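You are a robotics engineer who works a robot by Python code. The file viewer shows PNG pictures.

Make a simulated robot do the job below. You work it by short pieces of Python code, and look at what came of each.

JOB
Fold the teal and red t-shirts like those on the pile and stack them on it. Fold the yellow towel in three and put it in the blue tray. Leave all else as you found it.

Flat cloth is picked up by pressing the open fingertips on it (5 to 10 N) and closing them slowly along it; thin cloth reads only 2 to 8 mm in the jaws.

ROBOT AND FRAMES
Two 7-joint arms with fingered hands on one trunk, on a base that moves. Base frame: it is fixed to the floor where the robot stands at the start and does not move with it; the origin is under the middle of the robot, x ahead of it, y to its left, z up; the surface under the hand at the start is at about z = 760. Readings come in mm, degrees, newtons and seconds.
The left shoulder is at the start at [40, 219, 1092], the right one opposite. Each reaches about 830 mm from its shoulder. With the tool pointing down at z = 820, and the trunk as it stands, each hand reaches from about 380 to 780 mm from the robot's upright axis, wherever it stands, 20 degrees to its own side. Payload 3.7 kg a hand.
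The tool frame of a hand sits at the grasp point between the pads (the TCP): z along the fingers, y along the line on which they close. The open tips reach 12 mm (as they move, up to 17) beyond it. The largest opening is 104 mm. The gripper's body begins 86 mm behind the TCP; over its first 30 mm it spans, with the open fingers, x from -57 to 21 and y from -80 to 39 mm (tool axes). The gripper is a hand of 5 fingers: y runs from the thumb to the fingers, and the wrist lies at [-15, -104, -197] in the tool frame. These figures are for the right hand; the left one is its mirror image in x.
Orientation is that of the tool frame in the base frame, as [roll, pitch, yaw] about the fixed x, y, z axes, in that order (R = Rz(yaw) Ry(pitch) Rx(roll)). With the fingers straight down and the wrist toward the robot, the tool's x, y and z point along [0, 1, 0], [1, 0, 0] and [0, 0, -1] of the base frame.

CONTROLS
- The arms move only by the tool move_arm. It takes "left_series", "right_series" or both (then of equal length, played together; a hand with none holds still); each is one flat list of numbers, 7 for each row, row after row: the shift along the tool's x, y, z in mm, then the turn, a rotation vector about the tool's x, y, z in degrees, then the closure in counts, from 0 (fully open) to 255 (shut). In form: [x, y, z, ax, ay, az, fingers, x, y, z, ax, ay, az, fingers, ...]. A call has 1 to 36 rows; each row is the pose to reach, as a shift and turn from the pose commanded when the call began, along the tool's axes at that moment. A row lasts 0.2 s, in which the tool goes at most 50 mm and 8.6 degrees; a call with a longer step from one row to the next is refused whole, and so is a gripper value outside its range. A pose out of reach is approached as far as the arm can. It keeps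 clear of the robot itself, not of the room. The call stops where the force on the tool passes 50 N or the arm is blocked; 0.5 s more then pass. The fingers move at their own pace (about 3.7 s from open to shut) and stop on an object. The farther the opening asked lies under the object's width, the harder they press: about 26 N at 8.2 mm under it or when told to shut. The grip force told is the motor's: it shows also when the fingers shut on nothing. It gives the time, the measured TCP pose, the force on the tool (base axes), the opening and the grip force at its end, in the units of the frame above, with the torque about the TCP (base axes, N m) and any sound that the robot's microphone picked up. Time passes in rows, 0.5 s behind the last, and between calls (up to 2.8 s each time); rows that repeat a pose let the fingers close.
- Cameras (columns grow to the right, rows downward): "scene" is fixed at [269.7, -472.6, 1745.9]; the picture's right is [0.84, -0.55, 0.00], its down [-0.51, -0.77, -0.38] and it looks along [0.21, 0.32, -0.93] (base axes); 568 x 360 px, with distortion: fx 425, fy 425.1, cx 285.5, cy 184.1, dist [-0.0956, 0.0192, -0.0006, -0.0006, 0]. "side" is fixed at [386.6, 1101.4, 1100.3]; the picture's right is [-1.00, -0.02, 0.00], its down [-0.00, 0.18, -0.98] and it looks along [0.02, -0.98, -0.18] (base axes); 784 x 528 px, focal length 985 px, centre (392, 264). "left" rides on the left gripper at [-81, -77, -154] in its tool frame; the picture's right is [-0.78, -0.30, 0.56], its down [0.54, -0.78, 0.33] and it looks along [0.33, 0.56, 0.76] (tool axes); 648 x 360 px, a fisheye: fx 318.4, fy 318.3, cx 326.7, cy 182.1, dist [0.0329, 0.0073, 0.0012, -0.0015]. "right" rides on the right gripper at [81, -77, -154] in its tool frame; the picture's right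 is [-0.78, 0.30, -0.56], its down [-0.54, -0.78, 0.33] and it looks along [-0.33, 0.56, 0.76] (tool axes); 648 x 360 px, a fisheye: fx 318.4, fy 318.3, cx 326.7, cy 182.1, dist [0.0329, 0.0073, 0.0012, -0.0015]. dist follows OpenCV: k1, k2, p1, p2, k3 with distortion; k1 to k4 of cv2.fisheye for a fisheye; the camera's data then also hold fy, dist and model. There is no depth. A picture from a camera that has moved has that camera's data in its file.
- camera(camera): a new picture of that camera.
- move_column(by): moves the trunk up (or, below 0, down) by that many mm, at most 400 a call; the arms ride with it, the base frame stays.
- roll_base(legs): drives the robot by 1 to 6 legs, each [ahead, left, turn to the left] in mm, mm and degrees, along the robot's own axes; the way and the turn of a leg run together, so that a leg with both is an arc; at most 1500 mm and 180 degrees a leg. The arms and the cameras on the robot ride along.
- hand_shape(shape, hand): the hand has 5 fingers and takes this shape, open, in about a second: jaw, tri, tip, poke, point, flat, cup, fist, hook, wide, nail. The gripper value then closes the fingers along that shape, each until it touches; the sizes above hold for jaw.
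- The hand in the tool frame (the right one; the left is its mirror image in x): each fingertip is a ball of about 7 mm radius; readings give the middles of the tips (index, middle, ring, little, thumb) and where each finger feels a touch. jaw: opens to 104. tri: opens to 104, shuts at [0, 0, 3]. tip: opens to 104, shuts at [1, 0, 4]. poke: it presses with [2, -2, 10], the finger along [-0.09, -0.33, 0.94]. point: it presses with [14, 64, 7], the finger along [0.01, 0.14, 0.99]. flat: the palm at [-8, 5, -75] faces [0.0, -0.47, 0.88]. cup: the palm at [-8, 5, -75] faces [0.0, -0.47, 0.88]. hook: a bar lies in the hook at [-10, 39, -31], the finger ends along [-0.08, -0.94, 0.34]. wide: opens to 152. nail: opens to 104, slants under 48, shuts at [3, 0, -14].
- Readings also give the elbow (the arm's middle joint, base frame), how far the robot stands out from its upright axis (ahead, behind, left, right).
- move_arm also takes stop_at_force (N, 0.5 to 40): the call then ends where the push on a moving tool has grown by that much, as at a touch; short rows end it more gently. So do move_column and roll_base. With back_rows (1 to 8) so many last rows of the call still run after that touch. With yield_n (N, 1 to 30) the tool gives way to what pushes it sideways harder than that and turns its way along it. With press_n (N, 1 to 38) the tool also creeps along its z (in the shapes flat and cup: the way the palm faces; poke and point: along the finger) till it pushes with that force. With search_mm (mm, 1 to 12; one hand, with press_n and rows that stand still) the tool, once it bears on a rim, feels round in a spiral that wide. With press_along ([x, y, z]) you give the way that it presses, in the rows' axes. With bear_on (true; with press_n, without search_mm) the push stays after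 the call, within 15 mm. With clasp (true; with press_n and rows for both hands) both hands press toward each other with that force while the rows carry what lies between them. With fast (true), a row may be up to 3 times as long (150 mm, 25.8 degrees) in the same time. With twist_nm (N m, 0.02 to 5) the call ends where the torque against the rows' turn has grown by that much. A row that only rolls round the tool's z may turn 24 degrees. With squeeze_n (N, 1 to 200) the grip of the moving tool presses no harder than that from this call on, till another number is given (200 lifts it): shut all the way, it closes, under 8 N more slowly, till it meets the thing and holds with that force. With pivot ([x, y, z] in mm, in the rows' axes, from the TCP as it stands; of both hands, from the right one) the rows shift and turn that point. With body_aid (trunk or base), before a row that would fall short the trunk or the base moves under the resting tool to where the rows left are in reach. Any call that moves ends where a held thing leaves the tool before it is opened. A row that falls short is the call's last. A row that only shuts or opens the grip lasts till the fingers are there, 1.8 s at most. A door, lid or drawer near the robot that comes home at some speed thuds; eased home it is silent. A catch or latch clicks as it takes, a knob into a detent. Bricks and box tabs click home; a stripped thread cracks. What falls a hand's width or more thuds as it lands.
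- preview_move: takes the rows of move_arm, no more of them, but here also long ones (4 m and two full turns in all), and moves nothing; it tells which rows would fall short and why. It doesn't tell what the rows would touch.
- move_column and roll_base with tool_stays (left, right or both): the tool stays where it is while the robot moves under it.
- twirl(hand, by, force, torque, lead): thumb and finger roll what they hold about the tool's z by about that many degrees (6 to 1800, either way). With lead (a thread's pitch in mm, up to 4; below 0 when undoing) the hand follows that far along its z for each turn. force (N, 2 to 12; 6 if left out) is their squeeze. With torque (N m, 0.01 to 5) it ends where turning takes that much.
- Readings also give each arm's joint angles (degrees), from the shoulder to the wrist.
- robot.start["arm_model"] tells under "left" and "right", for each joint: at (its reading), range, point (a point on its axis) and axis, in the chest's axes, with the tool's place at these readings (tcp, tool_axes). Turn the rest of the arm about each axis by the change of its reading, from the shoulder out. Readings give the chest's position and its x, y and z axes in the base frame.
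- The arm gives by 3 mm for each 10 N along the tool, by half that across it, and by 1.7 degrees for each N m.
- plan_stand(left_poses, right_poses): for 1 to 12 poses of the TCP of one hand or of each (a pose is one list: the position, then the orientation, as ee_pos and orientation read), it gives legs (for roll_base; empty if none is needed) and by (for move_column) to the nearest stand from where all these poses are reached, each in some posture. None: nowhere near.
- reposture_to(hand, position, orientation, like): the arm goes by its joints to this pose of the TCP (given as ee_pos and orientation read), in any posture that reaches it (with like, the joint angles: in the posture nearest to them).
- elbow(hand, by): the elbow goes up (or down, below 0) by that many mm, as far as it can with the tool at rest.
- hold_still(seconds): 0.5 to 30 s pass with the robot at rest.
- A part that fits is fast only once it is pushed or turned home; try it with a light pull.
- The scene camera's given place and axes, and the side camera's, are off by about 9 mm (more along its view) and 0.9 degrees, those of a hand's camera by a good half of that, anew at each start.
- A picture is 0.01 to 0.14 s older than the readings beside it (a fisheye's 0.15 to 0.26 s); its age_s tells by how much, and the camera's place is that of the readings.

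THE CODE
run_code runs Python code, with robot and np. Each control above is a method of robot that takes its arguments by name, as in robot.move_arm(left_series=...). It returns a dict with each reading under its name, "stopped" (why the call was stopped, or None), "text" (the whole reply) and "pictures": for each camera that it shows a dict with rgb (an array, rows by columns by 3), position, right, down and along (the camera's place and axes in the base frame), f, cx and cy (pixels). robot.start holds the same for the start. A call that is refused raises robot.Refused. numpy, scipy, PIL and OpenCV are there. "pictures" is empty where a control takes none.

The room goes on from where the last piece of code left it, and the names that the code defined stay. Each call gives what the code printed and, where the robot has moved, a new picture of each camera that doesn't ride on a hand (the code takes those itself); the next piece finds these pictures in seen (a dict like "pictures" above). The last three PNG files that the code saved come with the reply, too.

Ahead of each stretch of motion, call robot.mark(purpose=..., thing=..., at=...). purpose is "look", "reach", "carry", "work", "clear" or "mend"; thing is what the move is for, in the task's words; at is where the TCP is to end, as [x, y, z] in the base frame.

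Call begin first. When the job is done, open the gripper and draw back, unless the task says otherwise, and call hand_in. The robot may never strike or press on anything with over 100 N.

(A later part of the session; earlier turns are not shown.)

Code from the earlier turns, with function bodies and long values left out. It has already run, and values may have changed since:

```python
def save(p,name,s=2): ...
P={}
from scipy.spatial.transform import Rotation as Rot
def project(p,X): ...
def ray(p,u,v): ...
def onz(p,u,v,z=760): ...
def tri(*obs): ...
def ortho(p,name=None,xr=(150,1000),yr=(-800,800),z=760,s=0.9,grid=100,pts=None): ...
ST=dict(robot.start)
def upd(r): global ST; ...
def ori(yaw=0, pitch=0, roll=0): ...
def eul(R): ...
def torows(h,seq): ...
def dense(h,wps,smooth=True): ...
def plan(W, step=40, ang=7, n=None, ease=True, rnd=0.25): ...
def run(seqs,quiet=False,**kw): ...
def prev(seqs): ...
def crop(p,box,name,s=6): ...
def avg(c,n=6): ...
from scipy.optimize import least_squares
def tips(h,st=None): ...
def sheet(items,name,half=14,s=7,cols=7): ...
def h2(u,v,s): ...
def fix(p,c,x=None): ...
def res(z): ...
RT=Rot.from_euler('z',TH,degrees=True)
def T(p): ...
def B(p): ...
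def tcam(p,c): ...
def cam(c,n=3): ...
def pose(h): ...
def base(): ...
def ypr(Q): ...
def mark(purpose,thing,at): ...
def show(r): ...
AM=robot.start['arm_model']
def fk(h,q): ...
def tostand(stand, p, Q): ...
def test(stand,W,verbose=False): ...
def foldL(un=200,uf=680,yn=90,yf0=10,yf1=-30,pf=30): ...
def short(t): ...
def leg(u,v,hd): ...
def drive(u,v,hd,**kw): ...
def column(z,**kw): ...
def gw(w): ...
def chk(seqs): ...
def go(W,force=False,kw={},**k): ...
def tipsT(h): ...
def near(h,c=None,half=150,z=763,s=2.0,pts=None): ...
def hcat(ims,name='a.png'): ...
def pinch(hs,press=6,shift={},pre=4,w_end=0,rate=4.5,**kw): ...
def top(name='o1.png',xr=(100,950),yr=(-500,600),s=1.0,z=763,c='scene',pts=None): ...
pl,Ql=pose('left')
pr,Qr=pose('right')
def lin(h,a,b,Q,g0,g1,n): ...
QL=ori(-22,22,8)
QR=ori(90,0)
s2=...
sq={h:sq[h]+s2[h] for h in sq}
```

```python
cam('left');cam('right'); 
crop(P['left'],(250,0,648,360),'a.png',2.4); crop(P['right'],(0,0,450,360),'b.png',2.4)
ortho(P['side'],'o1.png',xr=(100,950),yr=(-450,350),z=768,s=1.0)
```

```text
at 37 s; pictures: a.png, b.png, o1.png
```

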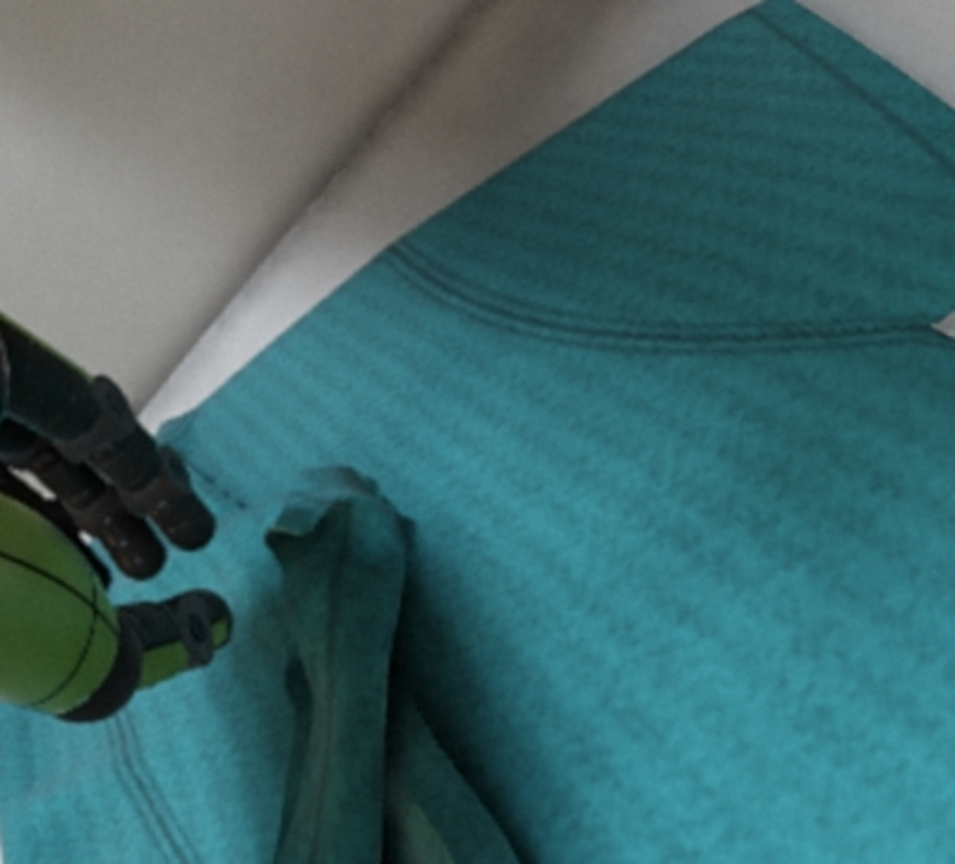

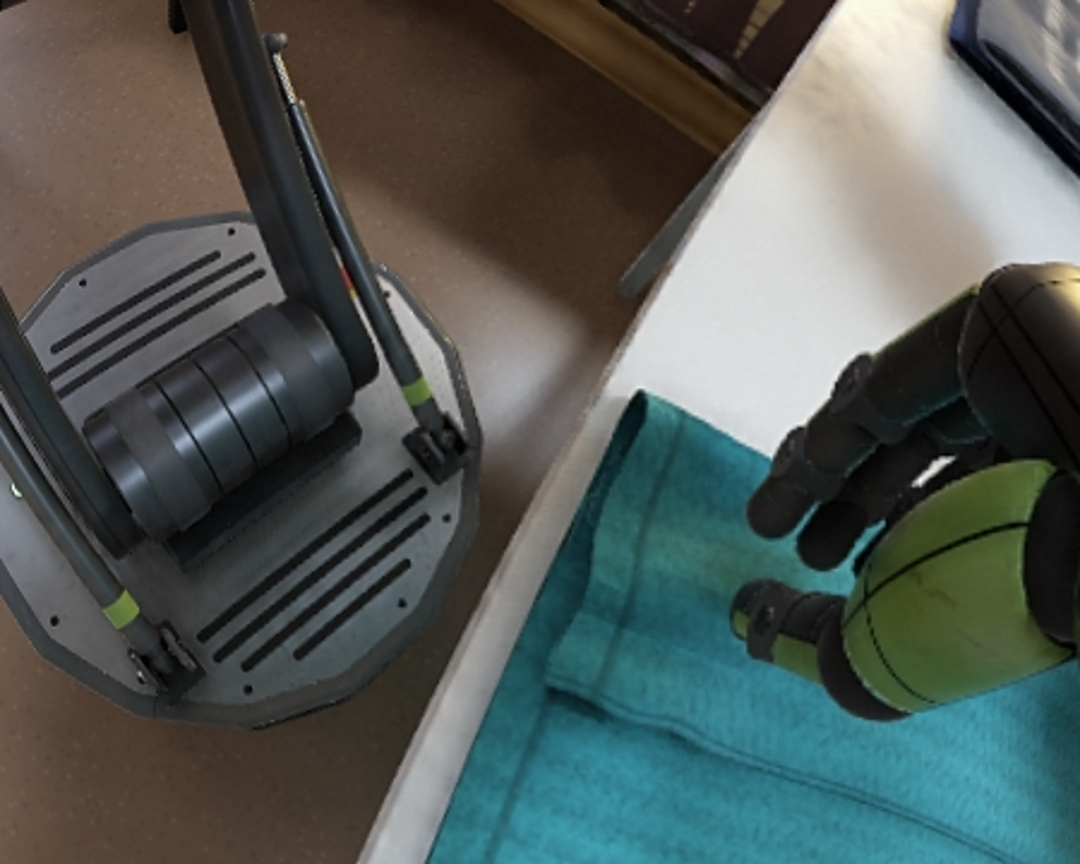

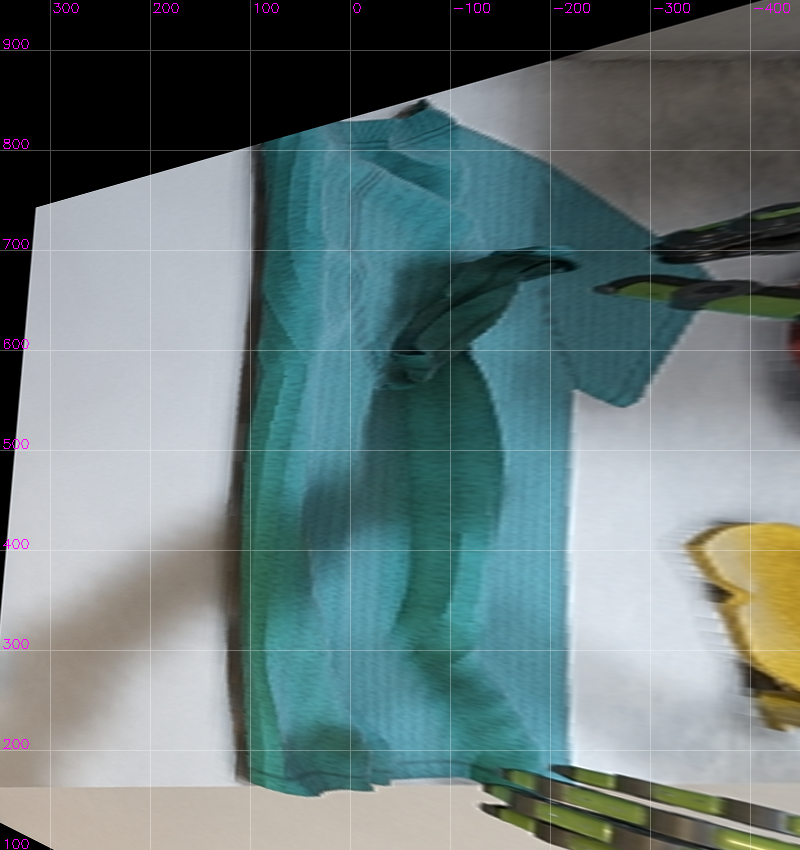

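```python
mark('mend','teal t-shirt, pull the ridge flat',(690,215,778))
QL=ori(-10,12,0); QR=ori(90,0)
go({'left':[((680,0,835),ori(-15,18,4),240),((690,48,790),QL,240)],'right':[((215,60,825),QR,240),((225,72,788),QR,240)]},step=25)
pl,Ql=pose('left');pr,Qr=pose('right')
n=12
sq={'left':[(pl,Ql,240)]*5+lin('left',pl,pl+[0,160,0],Ql,240,240,n),'right':[(pr,Qr,240)]*5+lin('right',pr,pr+[3,135,0],Qr,240,240,n)}
if chk(sq): run(sq,press_n=3)
top(s=0.9); cam('side'); crop(P['side'],(0,300,784,528),'b.png',1.8)
```

```text
t 40.0 stopped None base [-76.  130.3 -19.9] trunk 1040.0
 left p[690.8  47.1 790.5] ypr[-10.2  12.5   0.2] F[-0.1 -0.3 -0.4] w6.2 gf0.0 elb[ 353.  300. 1014.]
 right p[225.9  71.2 787.7] ypr[90.  -0.4  0.1] F[-0.1  0.   0. ] w7.3 gf0.0 elb[ 115. -298.  975.]
t 43.9 stopped None base [-76.  130.3 -19.9] trunk 1039.8
 left p[692.9 207.9 779.2] ypr[-10.2  12.3  -0.1] F[-0.  -1.9  4.7] w5.7 gf0.0 elb[ 335.  433. 1018.]
 right p[227.9 207.1 772.3] ypr[90.  -0.6  0.2] F[-0.5 -0.1  2.3] w7.8 gf0.0 elb[ 178. -182.  959.]
  >> right_touch: [[9.8, 10.8, 12.4], -, -, -, [4.6, -12.8, 11.6]]
at 44 s; pictures: scene, side, o1.png, b.png
```

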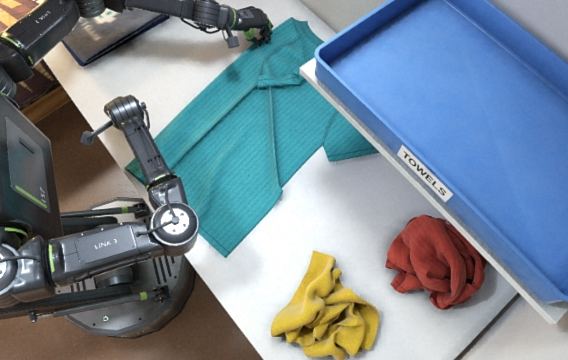

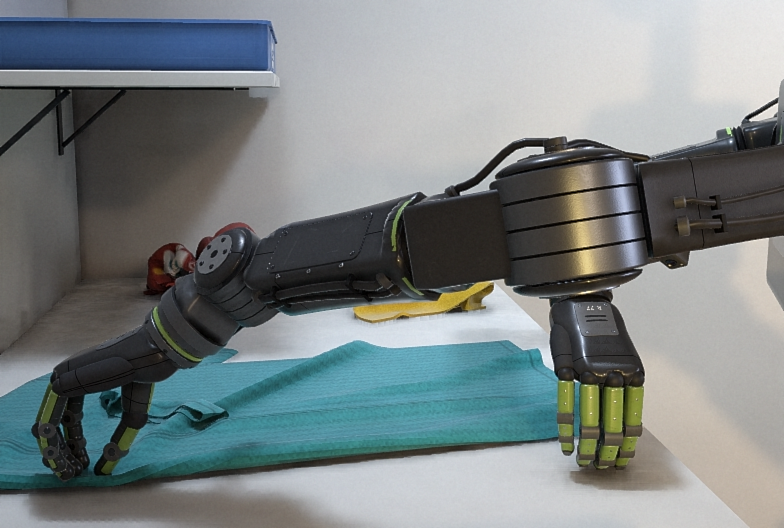

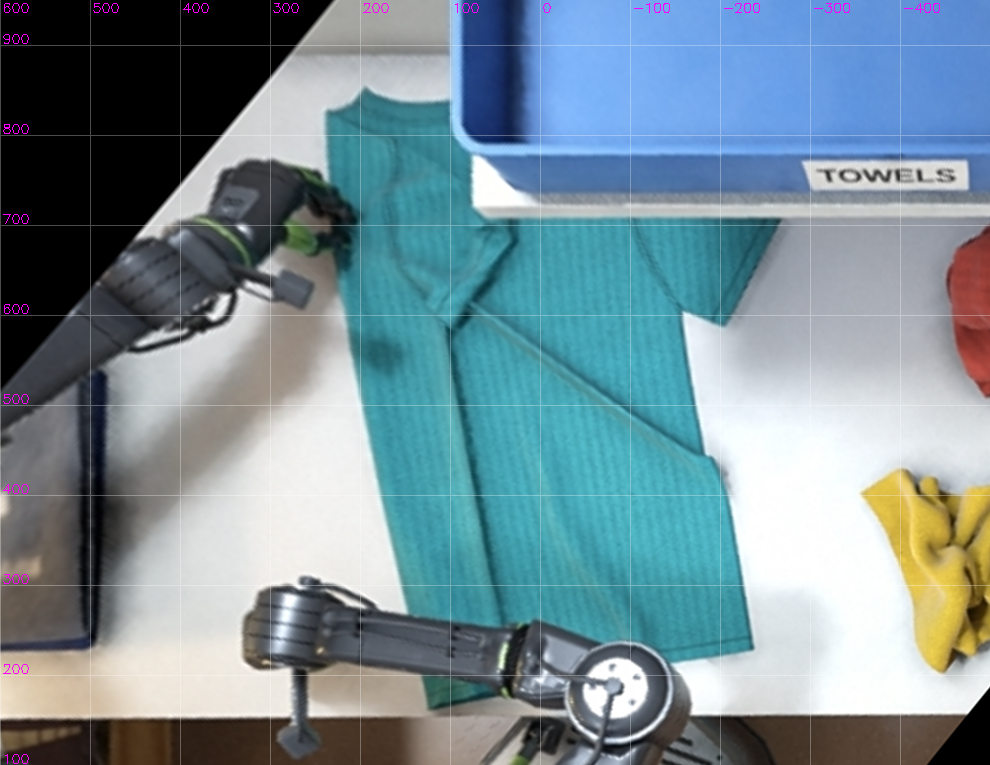

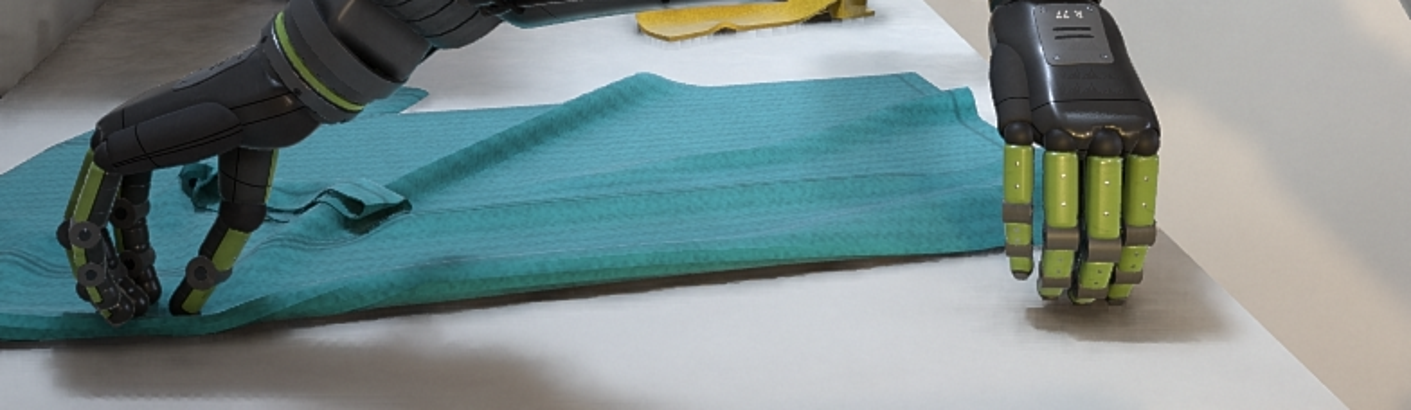

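```python
mark('mend','teal t-shirt, pull the hem end straight',(200,203,776))
go({'right':[((222,190,800),QR,240),((205,110,805),QR,240),((200,92,781),QR,240)]},step=22)
pr,Qr=pose('right')
r=run({'right':[(pr,Qr,240)]*7},press_n=4)
```

```text
t 46.2 stopped None base [-76.  130.3 -19.8] trunk 1039.8
 left p[693.1 208.3 777.6] ypr[-10.3  12.3   0. ] F[-0.1 -0.1  2.8] w3.1 gf0.4 elb[ 335.  433. 1017.]
 right p[200.1  91.  779.2] ypr[90.   0.  -0.2] F[0.  0.3 0.3] w8.6 gf0.1 elb[ 116. -291.  962.]
t 47.9 stopped None base [-76.  130.3 -19.9] trunk 1039.9
 left p[693.1 208.3 777.7] ypr[-10.2  12.3   0. ] F[-0.  -0.3  2.8] w2.1 gf0.4 elb[ 335.  433. 1017.]
 right p[200.2  92.  776.2] ypr[90.   0.3 -0.4] F[-0.2  0.   4.3] w8.1 gf0.1 elb[ 116. -290.  959.]
at 48 s; pictures: scene, side
```

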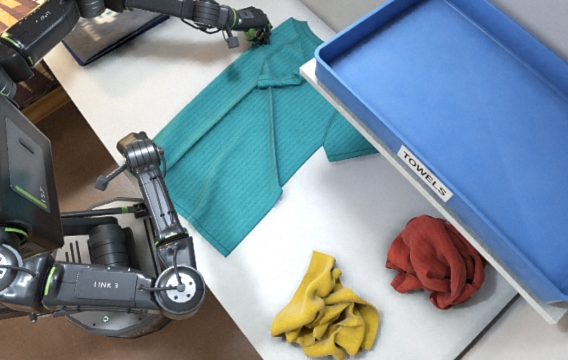

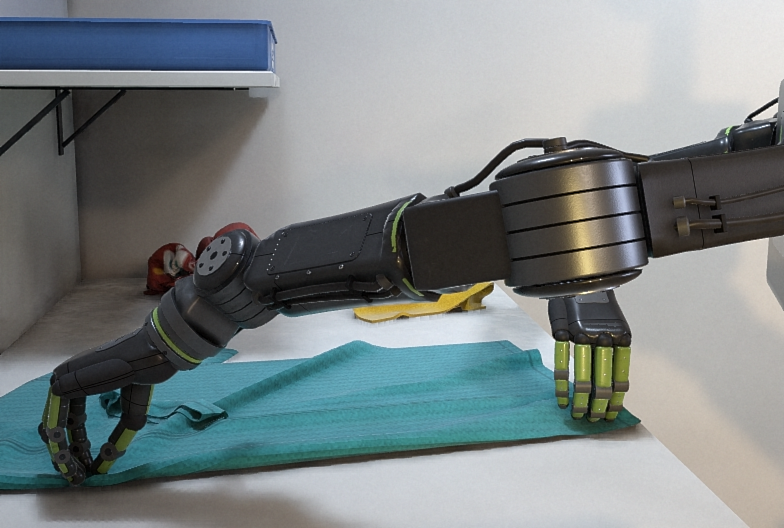

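```python
pr,Qr=pose('right')
sq={'right':lin('right',pr,pr+[-6,118,0],Qr,240,240,10)}
r=run(sq,press_n=4)
top(s=0.9); cam('side'); crop(P['side'],(0,300,784,528),'b.png',1.8)
```

```text
t 50.4 stopped None base [-76.  130.3 -19.9] trunk 1039.9
 left p[693.2 208.3 777.7] ypr[-10.2  12.3   0. ] F[-0.3 -0.5  2.8] w2.1 gf0.8 elb[ 335.  433. 1017.]
 right p[194.4 209.7 775.2] ypr[90.   0.2 -0.4] F[ 0.  -1.5  4. ] w7.8 gf0.2 elb[ 173. -186.  949.]
at 51 s; pictures: scene, side, o1.png, b.png
```

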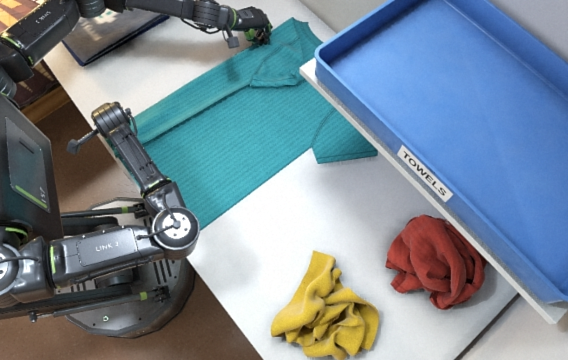

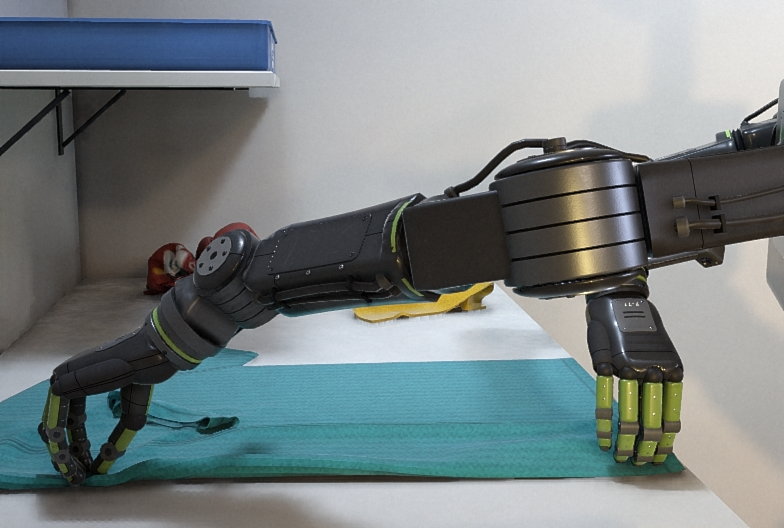

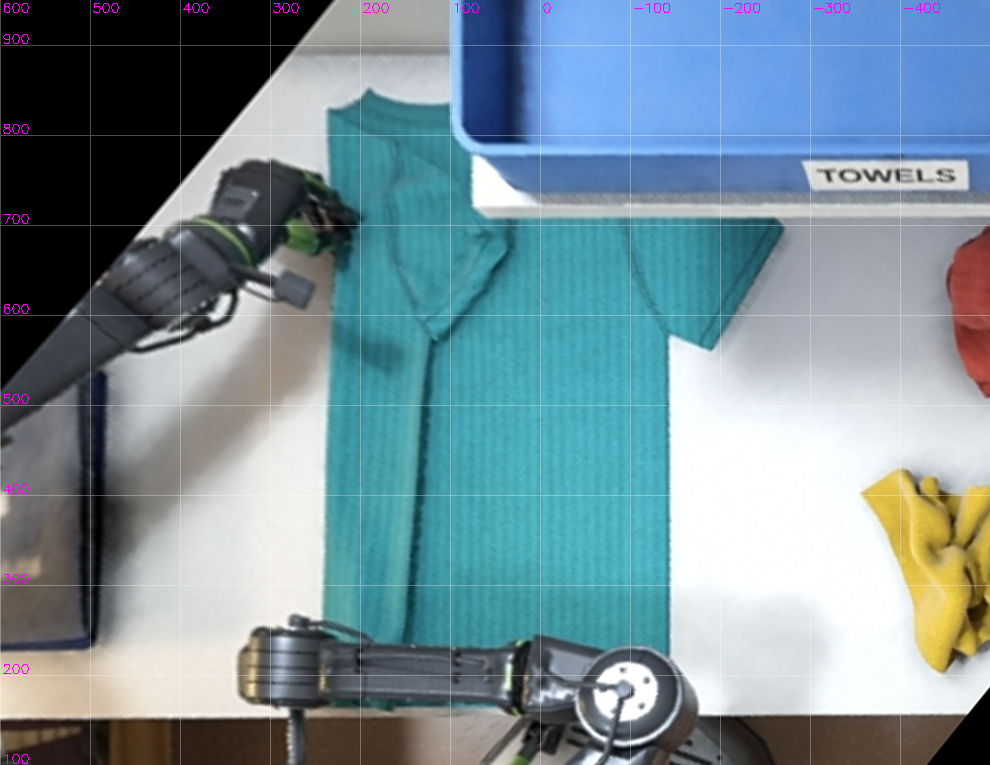

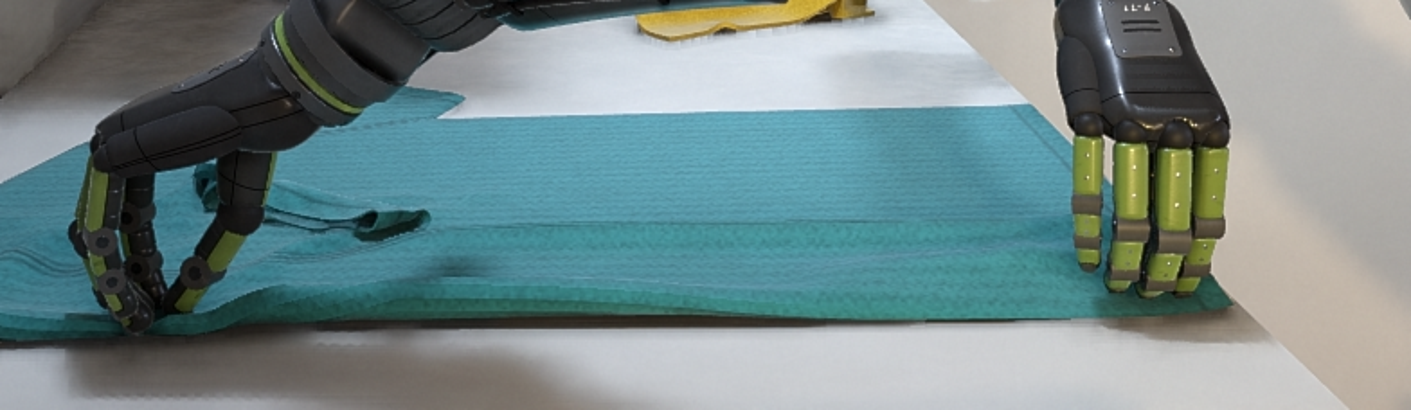

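```python
mark('clear','teal t-shirt',(560,300,900))
pl,Ql=pose('left');pr,Qr=pose('right')
go({'left':[(pl+[0,0,45],Ql,225),((560,300,900),ori(-25,10),200)],'right':[(pr+[0,0,45],Qr,225),((260,0,900),ori(55),200)]},step=35)
top(s=0.9); cam('side'); crop(P['side'],(0,300,784,528),'b.png',1.8)
def foldR(c=-27,un=200,uf=682):
    Rw=[((uf-100,-235,880),ori(-10,10)),((uf,-240,774),ori(-10,0,25)),((uf,c-130,850),ori(0,25,15)),((uf,c,890),ori(10,25,0)),((uf,c+130,860),ori(20,28,-20)),((uf,c+205,795),ori(22,28,-35))]
    Lw=[((un+100,100,900),ori(-60)),((un,-115,772),ori(-90)),((un,c-60,815),ori(-90)),((un,c,835),ori(-90,12)),((un,c+50,815),ori(-90,30)),((un,c+80,785),ori(-90,40))]
    return {'left':Lw,'right':Rw}
for hd in (15,20,25):
    for u in (-20,-50,-80):
        print(hd,u,[short(test((u,v,hd,1040),foldR())) for v in (-50,-10,30,70)])
```

```text
t 53.3 stopped None base [-76.  130.3 -19.9] trunk 1040.0
 left p[560.  299.7 898.7] ypr[-25.   10.    0.1] F[-0.1 -0.6 -0.2] w20.3 gf0.0 elb[ 232.  576. 1055.]
 right p[260.7  -0.5 898.2] ypr[55.2 -0.2  0. ] F[ 0.   0.1 -0.2] w22.6 gf0.1 elb[  74. -342. 1021.]
15 -20 ['L:1:joint 7 at i;R:6:joint 2 at i', 'ok', 'ok', 'ok']
15 -50 ['L:1,2,4,5:joint 7 at i;R:6:joint 2 at i', 'L:4,5:joint 7 at i;R:6:joint 2 at i', 'ok', 'ok']
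15 -80 ['L:1,2,3,4,5:joint 7 at i;R:6:the arm is s', 'L:1,2,3,4,5,6:joint 7 at i;R:6:the arm woul', 'L:3,4,5,6:joint 7 at i;R:6:the arm is s', 'L:3,4,5:joint 7 at i']
20 -20 ['L:1,2,4:joint 7 at i;R:6:the arm is s', 'ok', 'ok', 'ok']
20 -50 ['L:1,2,3,4,5,6:joint 7 at i;R:6:joint 2 at i', 'L:1,3,4,5,6:joint 7 at i', 'L:4,5:joint 7 at i', 'ok']
20 -80 ['L:1,2,3,4,5,6:joint 7 at i;R:6:the arm is s', 'L:1,2,3,4,5,6:joint 7 at i;R:6:the arm woul', 'L:2,3,4,5,6:joint 7 at i', 'L:2,3,4,5:joint 7 at i']
25 -20 ['L:1,2,3,4,5:joint 7 at i', 'L:1,4,5:joint 7 at i', 'L:4,5:joint 7 at i', 'ok']
25 -50 ['L:1,2,3,4,5,6:joint 7 at i;R:6:the arm is s', 'L:1,2,3,4,5:joint 7 at i', 'L:2,3,4,5,6:joint 7 at i', 'L:2,3,4,5:joint 2, 7 a']
25 -80 ['L:1,2,3,4,5,6:joint 7 at i;R:6:the arm woul', 'L:1,2,3,4,5,6:joint 7 at i', 'L:1,2,3,4,5,6:joint 7 at i', 'L:2,3,4,5,6:joint 7 at i']
at 53 s; pictures: scene, side, o1.png, b.png
```

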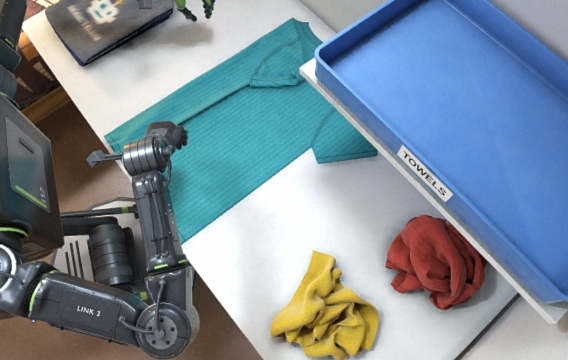

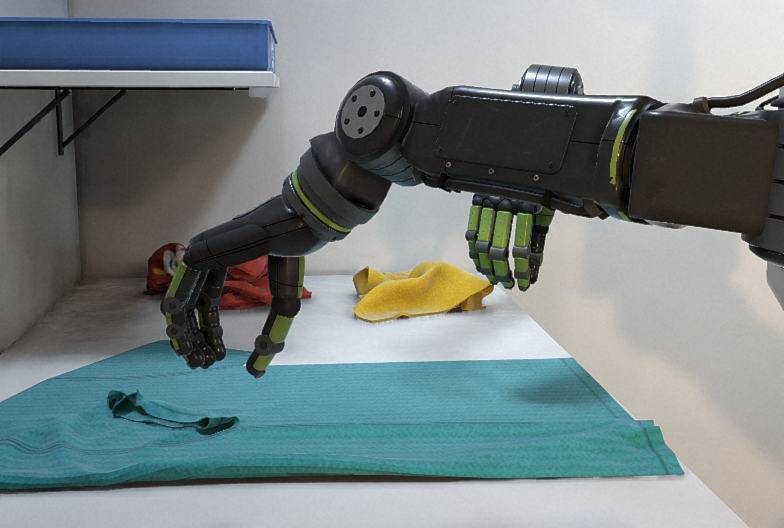

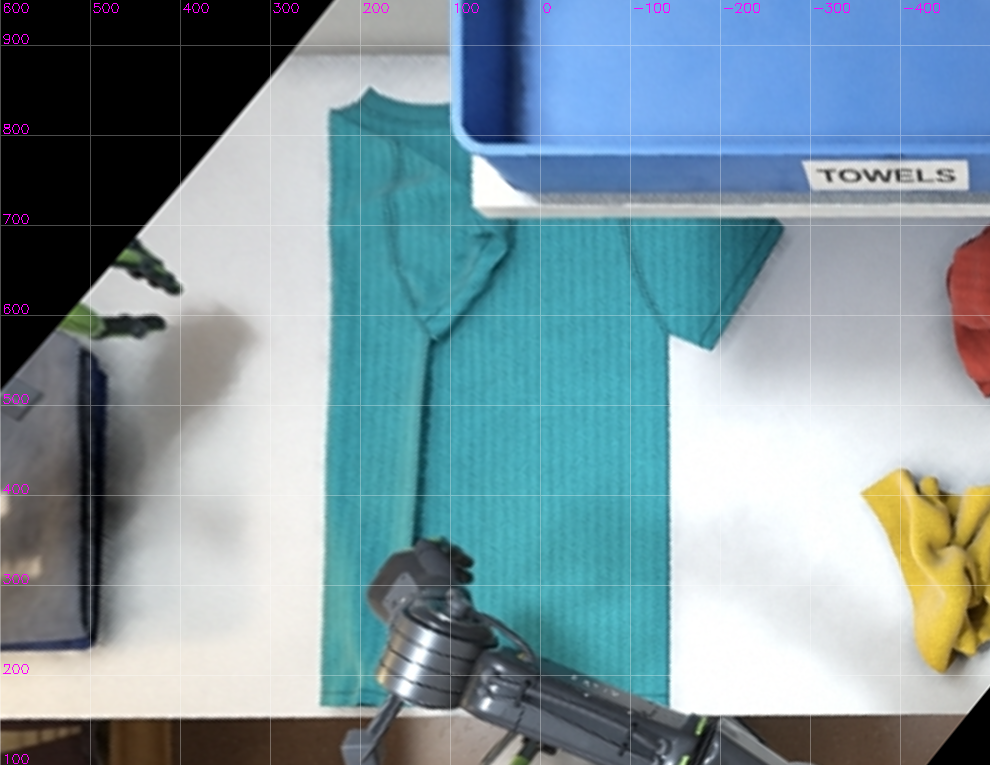

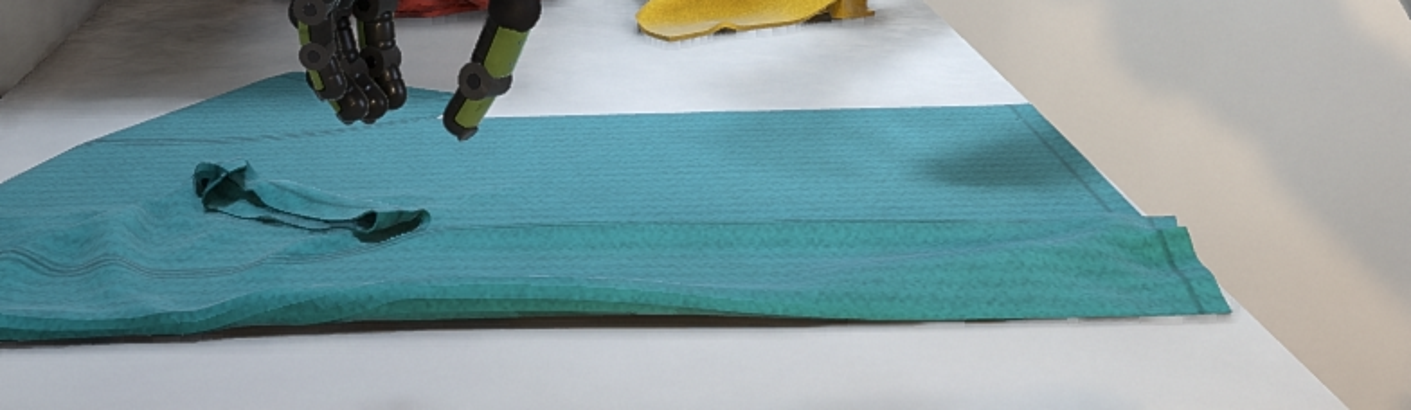

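```python
mark('reach','teal t-shirt, left sleeve tip',(693,117,790))
drive(-32,50,17)
QR=ori(72,0,-10); d=np.array([np.cos(np.radians(72)),np.sin(np.radians(72)),0]); F=np.array([697,130,0.])
W={'right':[((560,120,880),ori(80,0,-5),225),(F-12*d+[0,0,825],QR,232),(F-12*d+[0,0,787],QR,232)],
   'left':[((330,400,900),ori(-25,0),190),((300,300,900),ori(-45,0),180),((290,270,900),ori(-50,0),180)]}
print(test(tuple(base())+(ST['chest position'][2],),{'right':W['right']+[(F-59*d+[0,0,780],QR,0)]}))
go(W,step=35)
cam('right'); hcat([P['right']['rgb'],near('right',half=90,z=772)])
```

```text
t 55.6 stopped None base [-34.6  54.6  17. ] trunk 1040.0
 left p[374.  570.6 898.7] ypr[12.1 10.1  0.1] F[ 0.1 -0.2 -0.5] w20.3 gf0.1 elb[ -54.  592. 1055.]
 right p[315.9 151.  898.5] ypr[92.4 -0.2 -0.1] F[-0.  -0.1 -0.1] w22.6 gf0.0 elb[ 374. -234. 1021.]
every row is in reach
14 rows: left hand would fall short: row 9, 10, 11, 12, 13, 14 (row 9: joint 7 at its end (1 is at the shoulder); short by 11.0 mm and 3.0 degrees; another posture of the arm reaches the last pose; with body_aid the robot looks for a place from which the rows are in reach)
Traceback (most recent call last):
  File "code26", line 8, in <module>
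    go(W,step=35)
    ~~^^^^^^^^^^^
  File "code12", line 25, in go
    raise RuntimeError('not in reach')
RuntimeError: not in reach
at 56 s; pictures: scene, side
```

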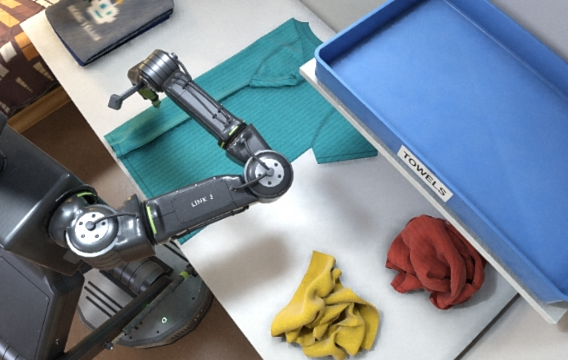

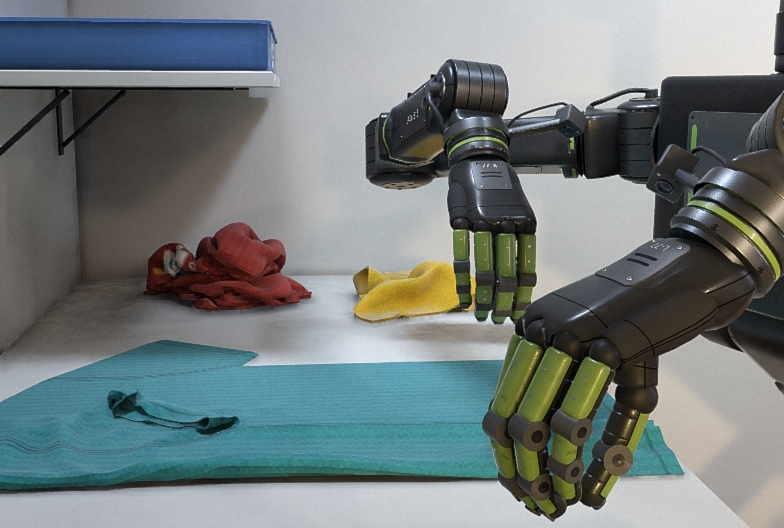

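```python
def chestT():
    return T(ST['chest position']), RT.inv().as_matrix()@np.array(ST['chest axes']).T
def ik(h,p,Q,q0,stand=None,w=0.02):
    if stand is None: c,C=chestT()
    else: c=np.array([stand[0],stand[1],stand[3]]); C=Rot.from_euler('z',stand[2],degrees=True).as_matrix()
    pc=C.T@(np.asarray(p,float)-c); Mc=C.T@Q.as_matrix(); rg=np.array(AM[h]['range']); q0=np.clip(np.array(q0,float),rg[:,0]+1,rg[:,1]-1)
    def f(q):
        t,M,_,_=fk(h,q); return np.r_[t-pc,200*Rot.from_matrix(M@Mc.T).as_rotvec(),w*(q-q0)]
    s=least_squares(f,q0,bounds=(rg[:,0],rg[:,1])); pts=fk(h,s.x)[2]@C.T+c
    return s.x,float(np.linalg.norm(s.fun[:6])),pts
print(ST['left_joint angles'],ST['right_joint angles'])
q=np.array(ST['left_joint angles']); qf=q.copy(); qf[4]+=180; qf[5]*=-1; qf[6]+=180
for p,Q in [pose('left'),((290,270,900),ori(-50)),((200,-115,772),ori(-90)),((200,53,785),ori(-90,40)),((600,250,772),ori(0)),((400,400,772),ori(60))]:
    print(ik('left',p,Q,qf)[:2], ik('left',p,Q,q)[:2])
```

```text
[99.6, 75.7, -94.7, 104.1, -108.7, 51.4, -149.4] [84.5, 36.8, -72.0, 122.1, 87.7, -68.4, 10.0]
(array([ 99.6,  75.2, -94.7, 104. ,  70.9, -51.6,  31. ]), 0.00018346385136067212) (array([  99.6,   75.3,  -94.8,  104. , -109.1,   51.6, -149. ]), 0.00018556391381338276)
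(array([ 99.7,  57.6, -88.9, 126.6,  98. , -57.6,   2.8]), 0.00853638450155137) (array([  80.5,   54.5,  -66. ,  128. ,  -89.9,   70.3, -172. ]), 8.112531791404672)
(array([ 83.8, -13.4, -99.7, 104.6,  72.4, -47.8,  16.2]), 0.009394153152903914) (array([  83.8,  -13.4,  -99.8,  104.6, -107.6,   47.8, -163.8]), 0.009386803244512026)
(array([ 42.9,  39.1, -74.8, 123.6, 108.6, -34.5, -59.2]), 0.042701188494058295) (array([  87.7,   32.1, -125.8,  123.7, -142.8,  -17.5, -154.6]), 0.021136943855649102)
(array([ 85.7,   7.8, -97.2,  54.9,  67.7, -50.6,  40.1]), 0.018760108824025824) (array([  85.7,    7.9,  -97.2,   54.9, -112.3,   50.6, -139.9]), 0.018716342184440536)
(array([ 86.5,  38.2, -98.7, 105.2,  49.9, -94.4, 112.3]), 0.018538354228481498) (array([  86.5,   38.2,  -98.7,  105.2, -130.1,   94.4,  -67.7]), 0.018541272947623755)
at 56 s; pictures: none, as the robot has not moved
```

```python
go({'right':W['right']},step=35)
cam('right'); hcat([P['right']['rgb'],near('right',half=90,z=772)])
```

```text
t 59.0 stopped None base [-34.6  54.6  17. ] trunk 1040.6
 left p[374.5 570.  898.9] ypr[12.1 10.1  0.2] F[-0.2  0.1 -0.3] w20.3 gf0.1 elb[ -55.  592. 1056.]
 right p[694.2 118.5 786. ] ypr[ 72.2  -0.2 -10. ] F[ 0.  -0.5  0.3] w8.1 gf0.0 elb[ 382. -111.  990.]
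at 59 s; pictures: scene, side, a.png
```

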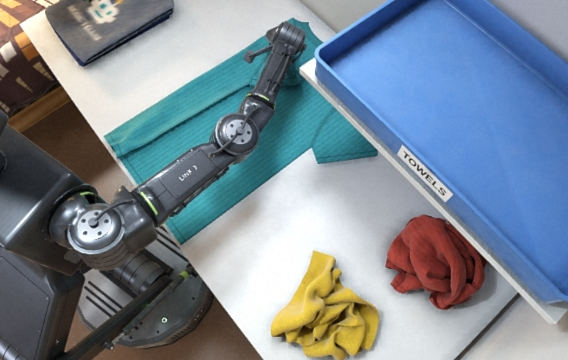

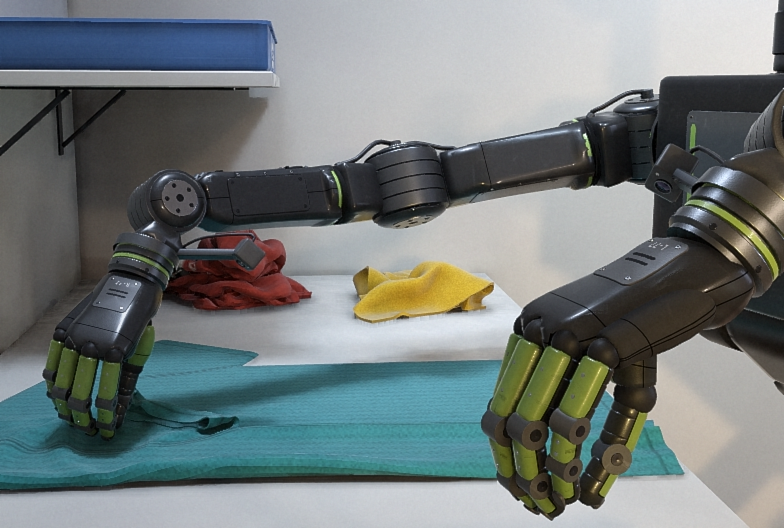

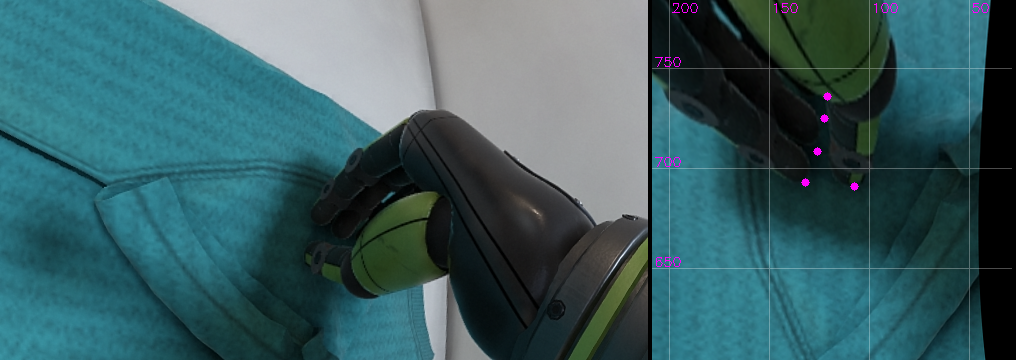

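```python
mark('work','teal t-shirt, spread the left sleeve tip',(679,72,778))
pr,Qr=pose('right')
sq={'right':[(pr-[0,0,5],Qr,232)]*7+lin('right',pr-[0,0,5],pr-[0,0,5]-47*d,Qr,232,0,20)+[(pr-[0,0,5]-47*d,Qr,0)]*2}
r=run(sq,press_n=4)
print(tipsT('right'))
cam('right'); hcat([P['right']['rgb'],near('right',half=90,z=772)]); cam('side'); crop(P['side'],(0,300,400,528),'b.png',2.5)
```

```text
t 65.3 stopped None base [-34.6  54.6  17. ] trunk 1040.5
 left p[374.1 570.3 898.9] ypr[12.2 10.1  0.1] F[ 0.1 -0.  -0.4] w20.3 gf0.0 elb[ -54.  592. 1056.]
 right p[680.6  74.6 776.9] ypr[ 72.2   0.3 -10.1] F[-0.   0.8  5.5] w92.8 gf0.0 elb[ 378. -175.  971.]
[[691.3 125.5 772.4]
 [709.5 129.1 774.7]
 [724.2 121.9 782.4]
 [735.2 117.1 803.8]
 [662.7  21.1 774.7]]
at 68 s; pictures: scene, side, a.png, b.png
```

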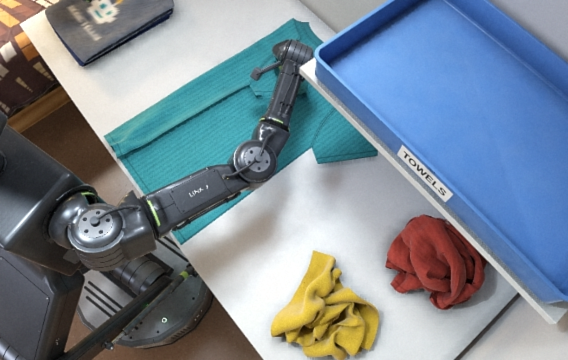

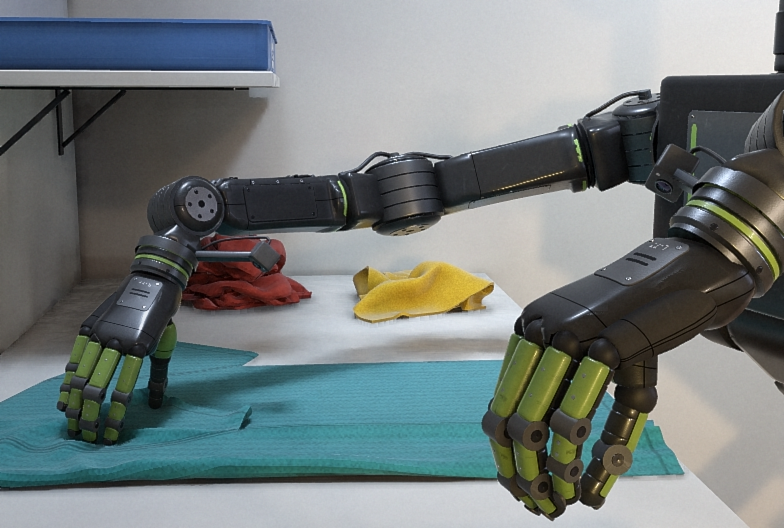

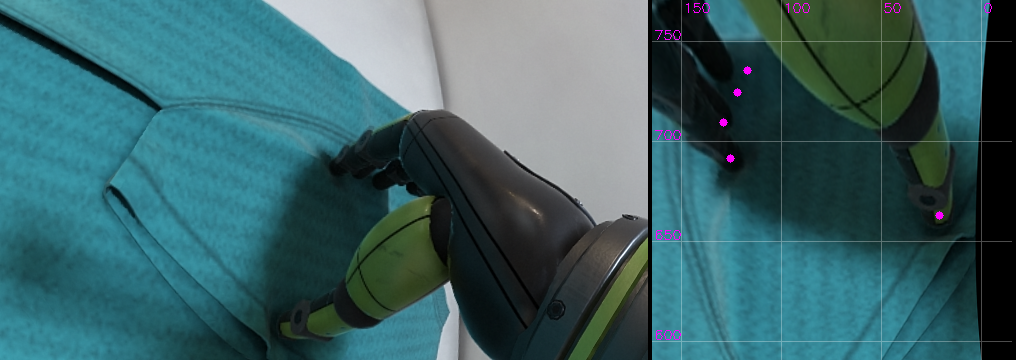

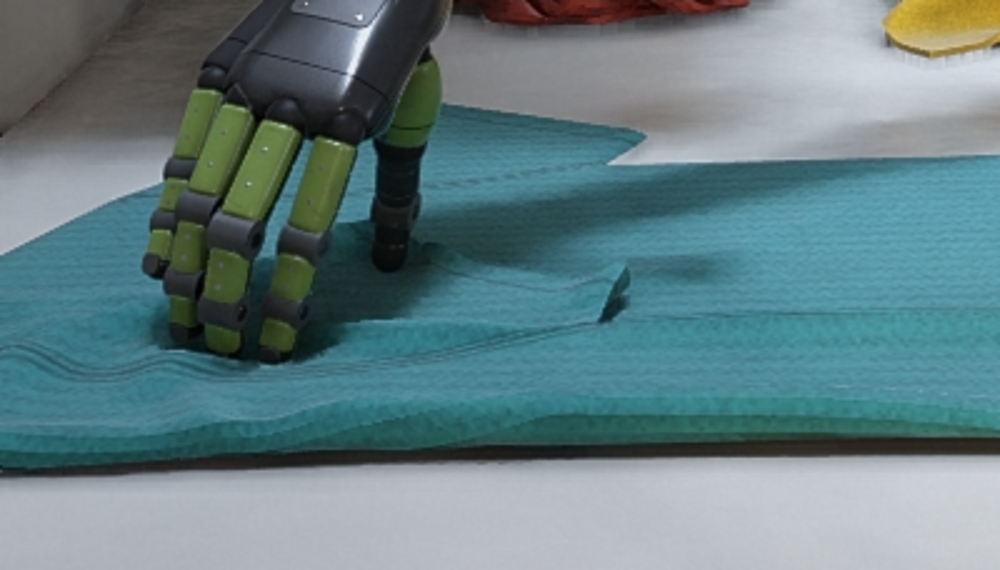

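```python
mark('reach','teal t-shirt, right sleeve and hem corner',(686,-234,800))
pr,Qr=pose('right')
go({'right':[(pr+[0,0,40],Qr,10),((680,-90,835),ori(30,8),90),((686,-234,805),ori(-10),gw(44))]},step=35)
def repost(h,p,Q,like=None):
    a=dict(hand=h,position=B(p),orientation=eul(RT*Q))
    if like is not None: a['like']=[float(x) for x in like]
    r=upd(robot.reposture_to(**a)); show(r); print(ST[h+'_joint angles']); return r
tp,tQ=(270,230,900),ori(-60)
qq=ik('left',tp,tQ,qf); print(qq[:2])
repost('left',tp,tQ,qq[0])
```

```text
t 72.7 stopped None base [-34.6  54.6  17. ] trunk 1039.6
 left p[374.7 569.1 899.1] ypr[12.1 10.1  0.2] F[ 0.2 -0.  -0.2] w20.3 gf0.1 elb[ -54.  591. 1055.]
 right p[ 684.8 -236.1  802.8] ypr[-10.2  -0.4  -0.1] F[-0.1  0.1 -0.1] w42.9 gf0.1 elb[ 309. -348.  991.]
(array([ 98.7,  53.3, -87.1, 129. , 100.7, -57.4,  -0.9]), 0.009534456681509283)
t 78.7 stopped None base [-34.6  54.6  17. ] trunk 1038.8
 left p[270.2 230.2 899.9] ypr[-60.1  -0.2  -0.1] F[ 0.1 -0.   0.1] w20.3 gf0.1 elb[  63.  568. 1063.]
 right p[ 685.7 -236.7  802.1] ypr[-10.2  -0.4  -0.1] F[-0.2  0.   0.1] w43.7 gf0.0 elb[ 310. -348.  990.]
[96.2, 53.9, -84.0, 129.1, 100.7, -59.3, -1.3]
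at 79 s; pictures: scene, side
```

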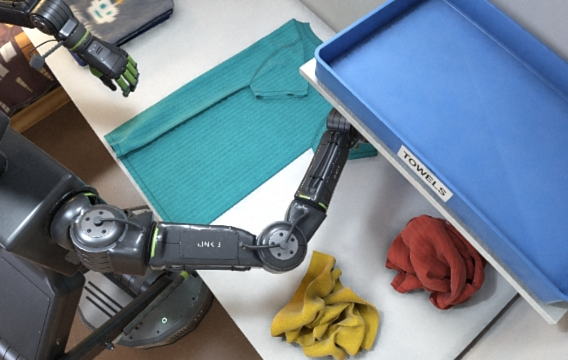

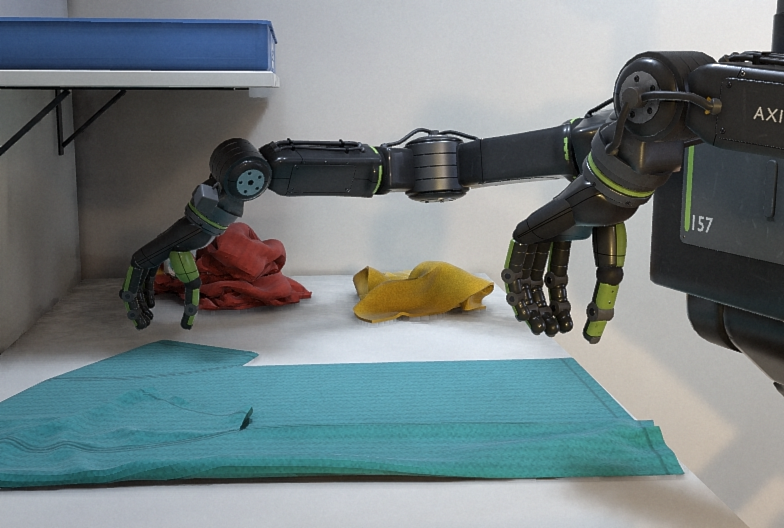

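```python
go({'left':[((225,20,860),ori(-85),180),((192,-116,805),ori(-90),gw(32))]},step=35)
cam('left');cam('right'); hcat([near('left',half=110),near('right',half=110)])
top(s=0.8)
```

```text
t 81.8 stopped None base [-34.6  54.6  17. ] trunk 1039.7
 left p[ 192.6 -116.6  805.6] ypr[-90.1  -0.1   0.2] F[-0.  -0.1 -0.4] w29.6 gf0.1 elb[256. 278. 993.]
 right p[ 685.7 -236.9  802.1] ypr[-10.2  -0.4  -0.1] F[-0.2 -0.1  0. ] w43.7 gf0.0 elb[ 311. -348.  993.]
at 82 s; pictures: scene, side, a.png, o1.png
```

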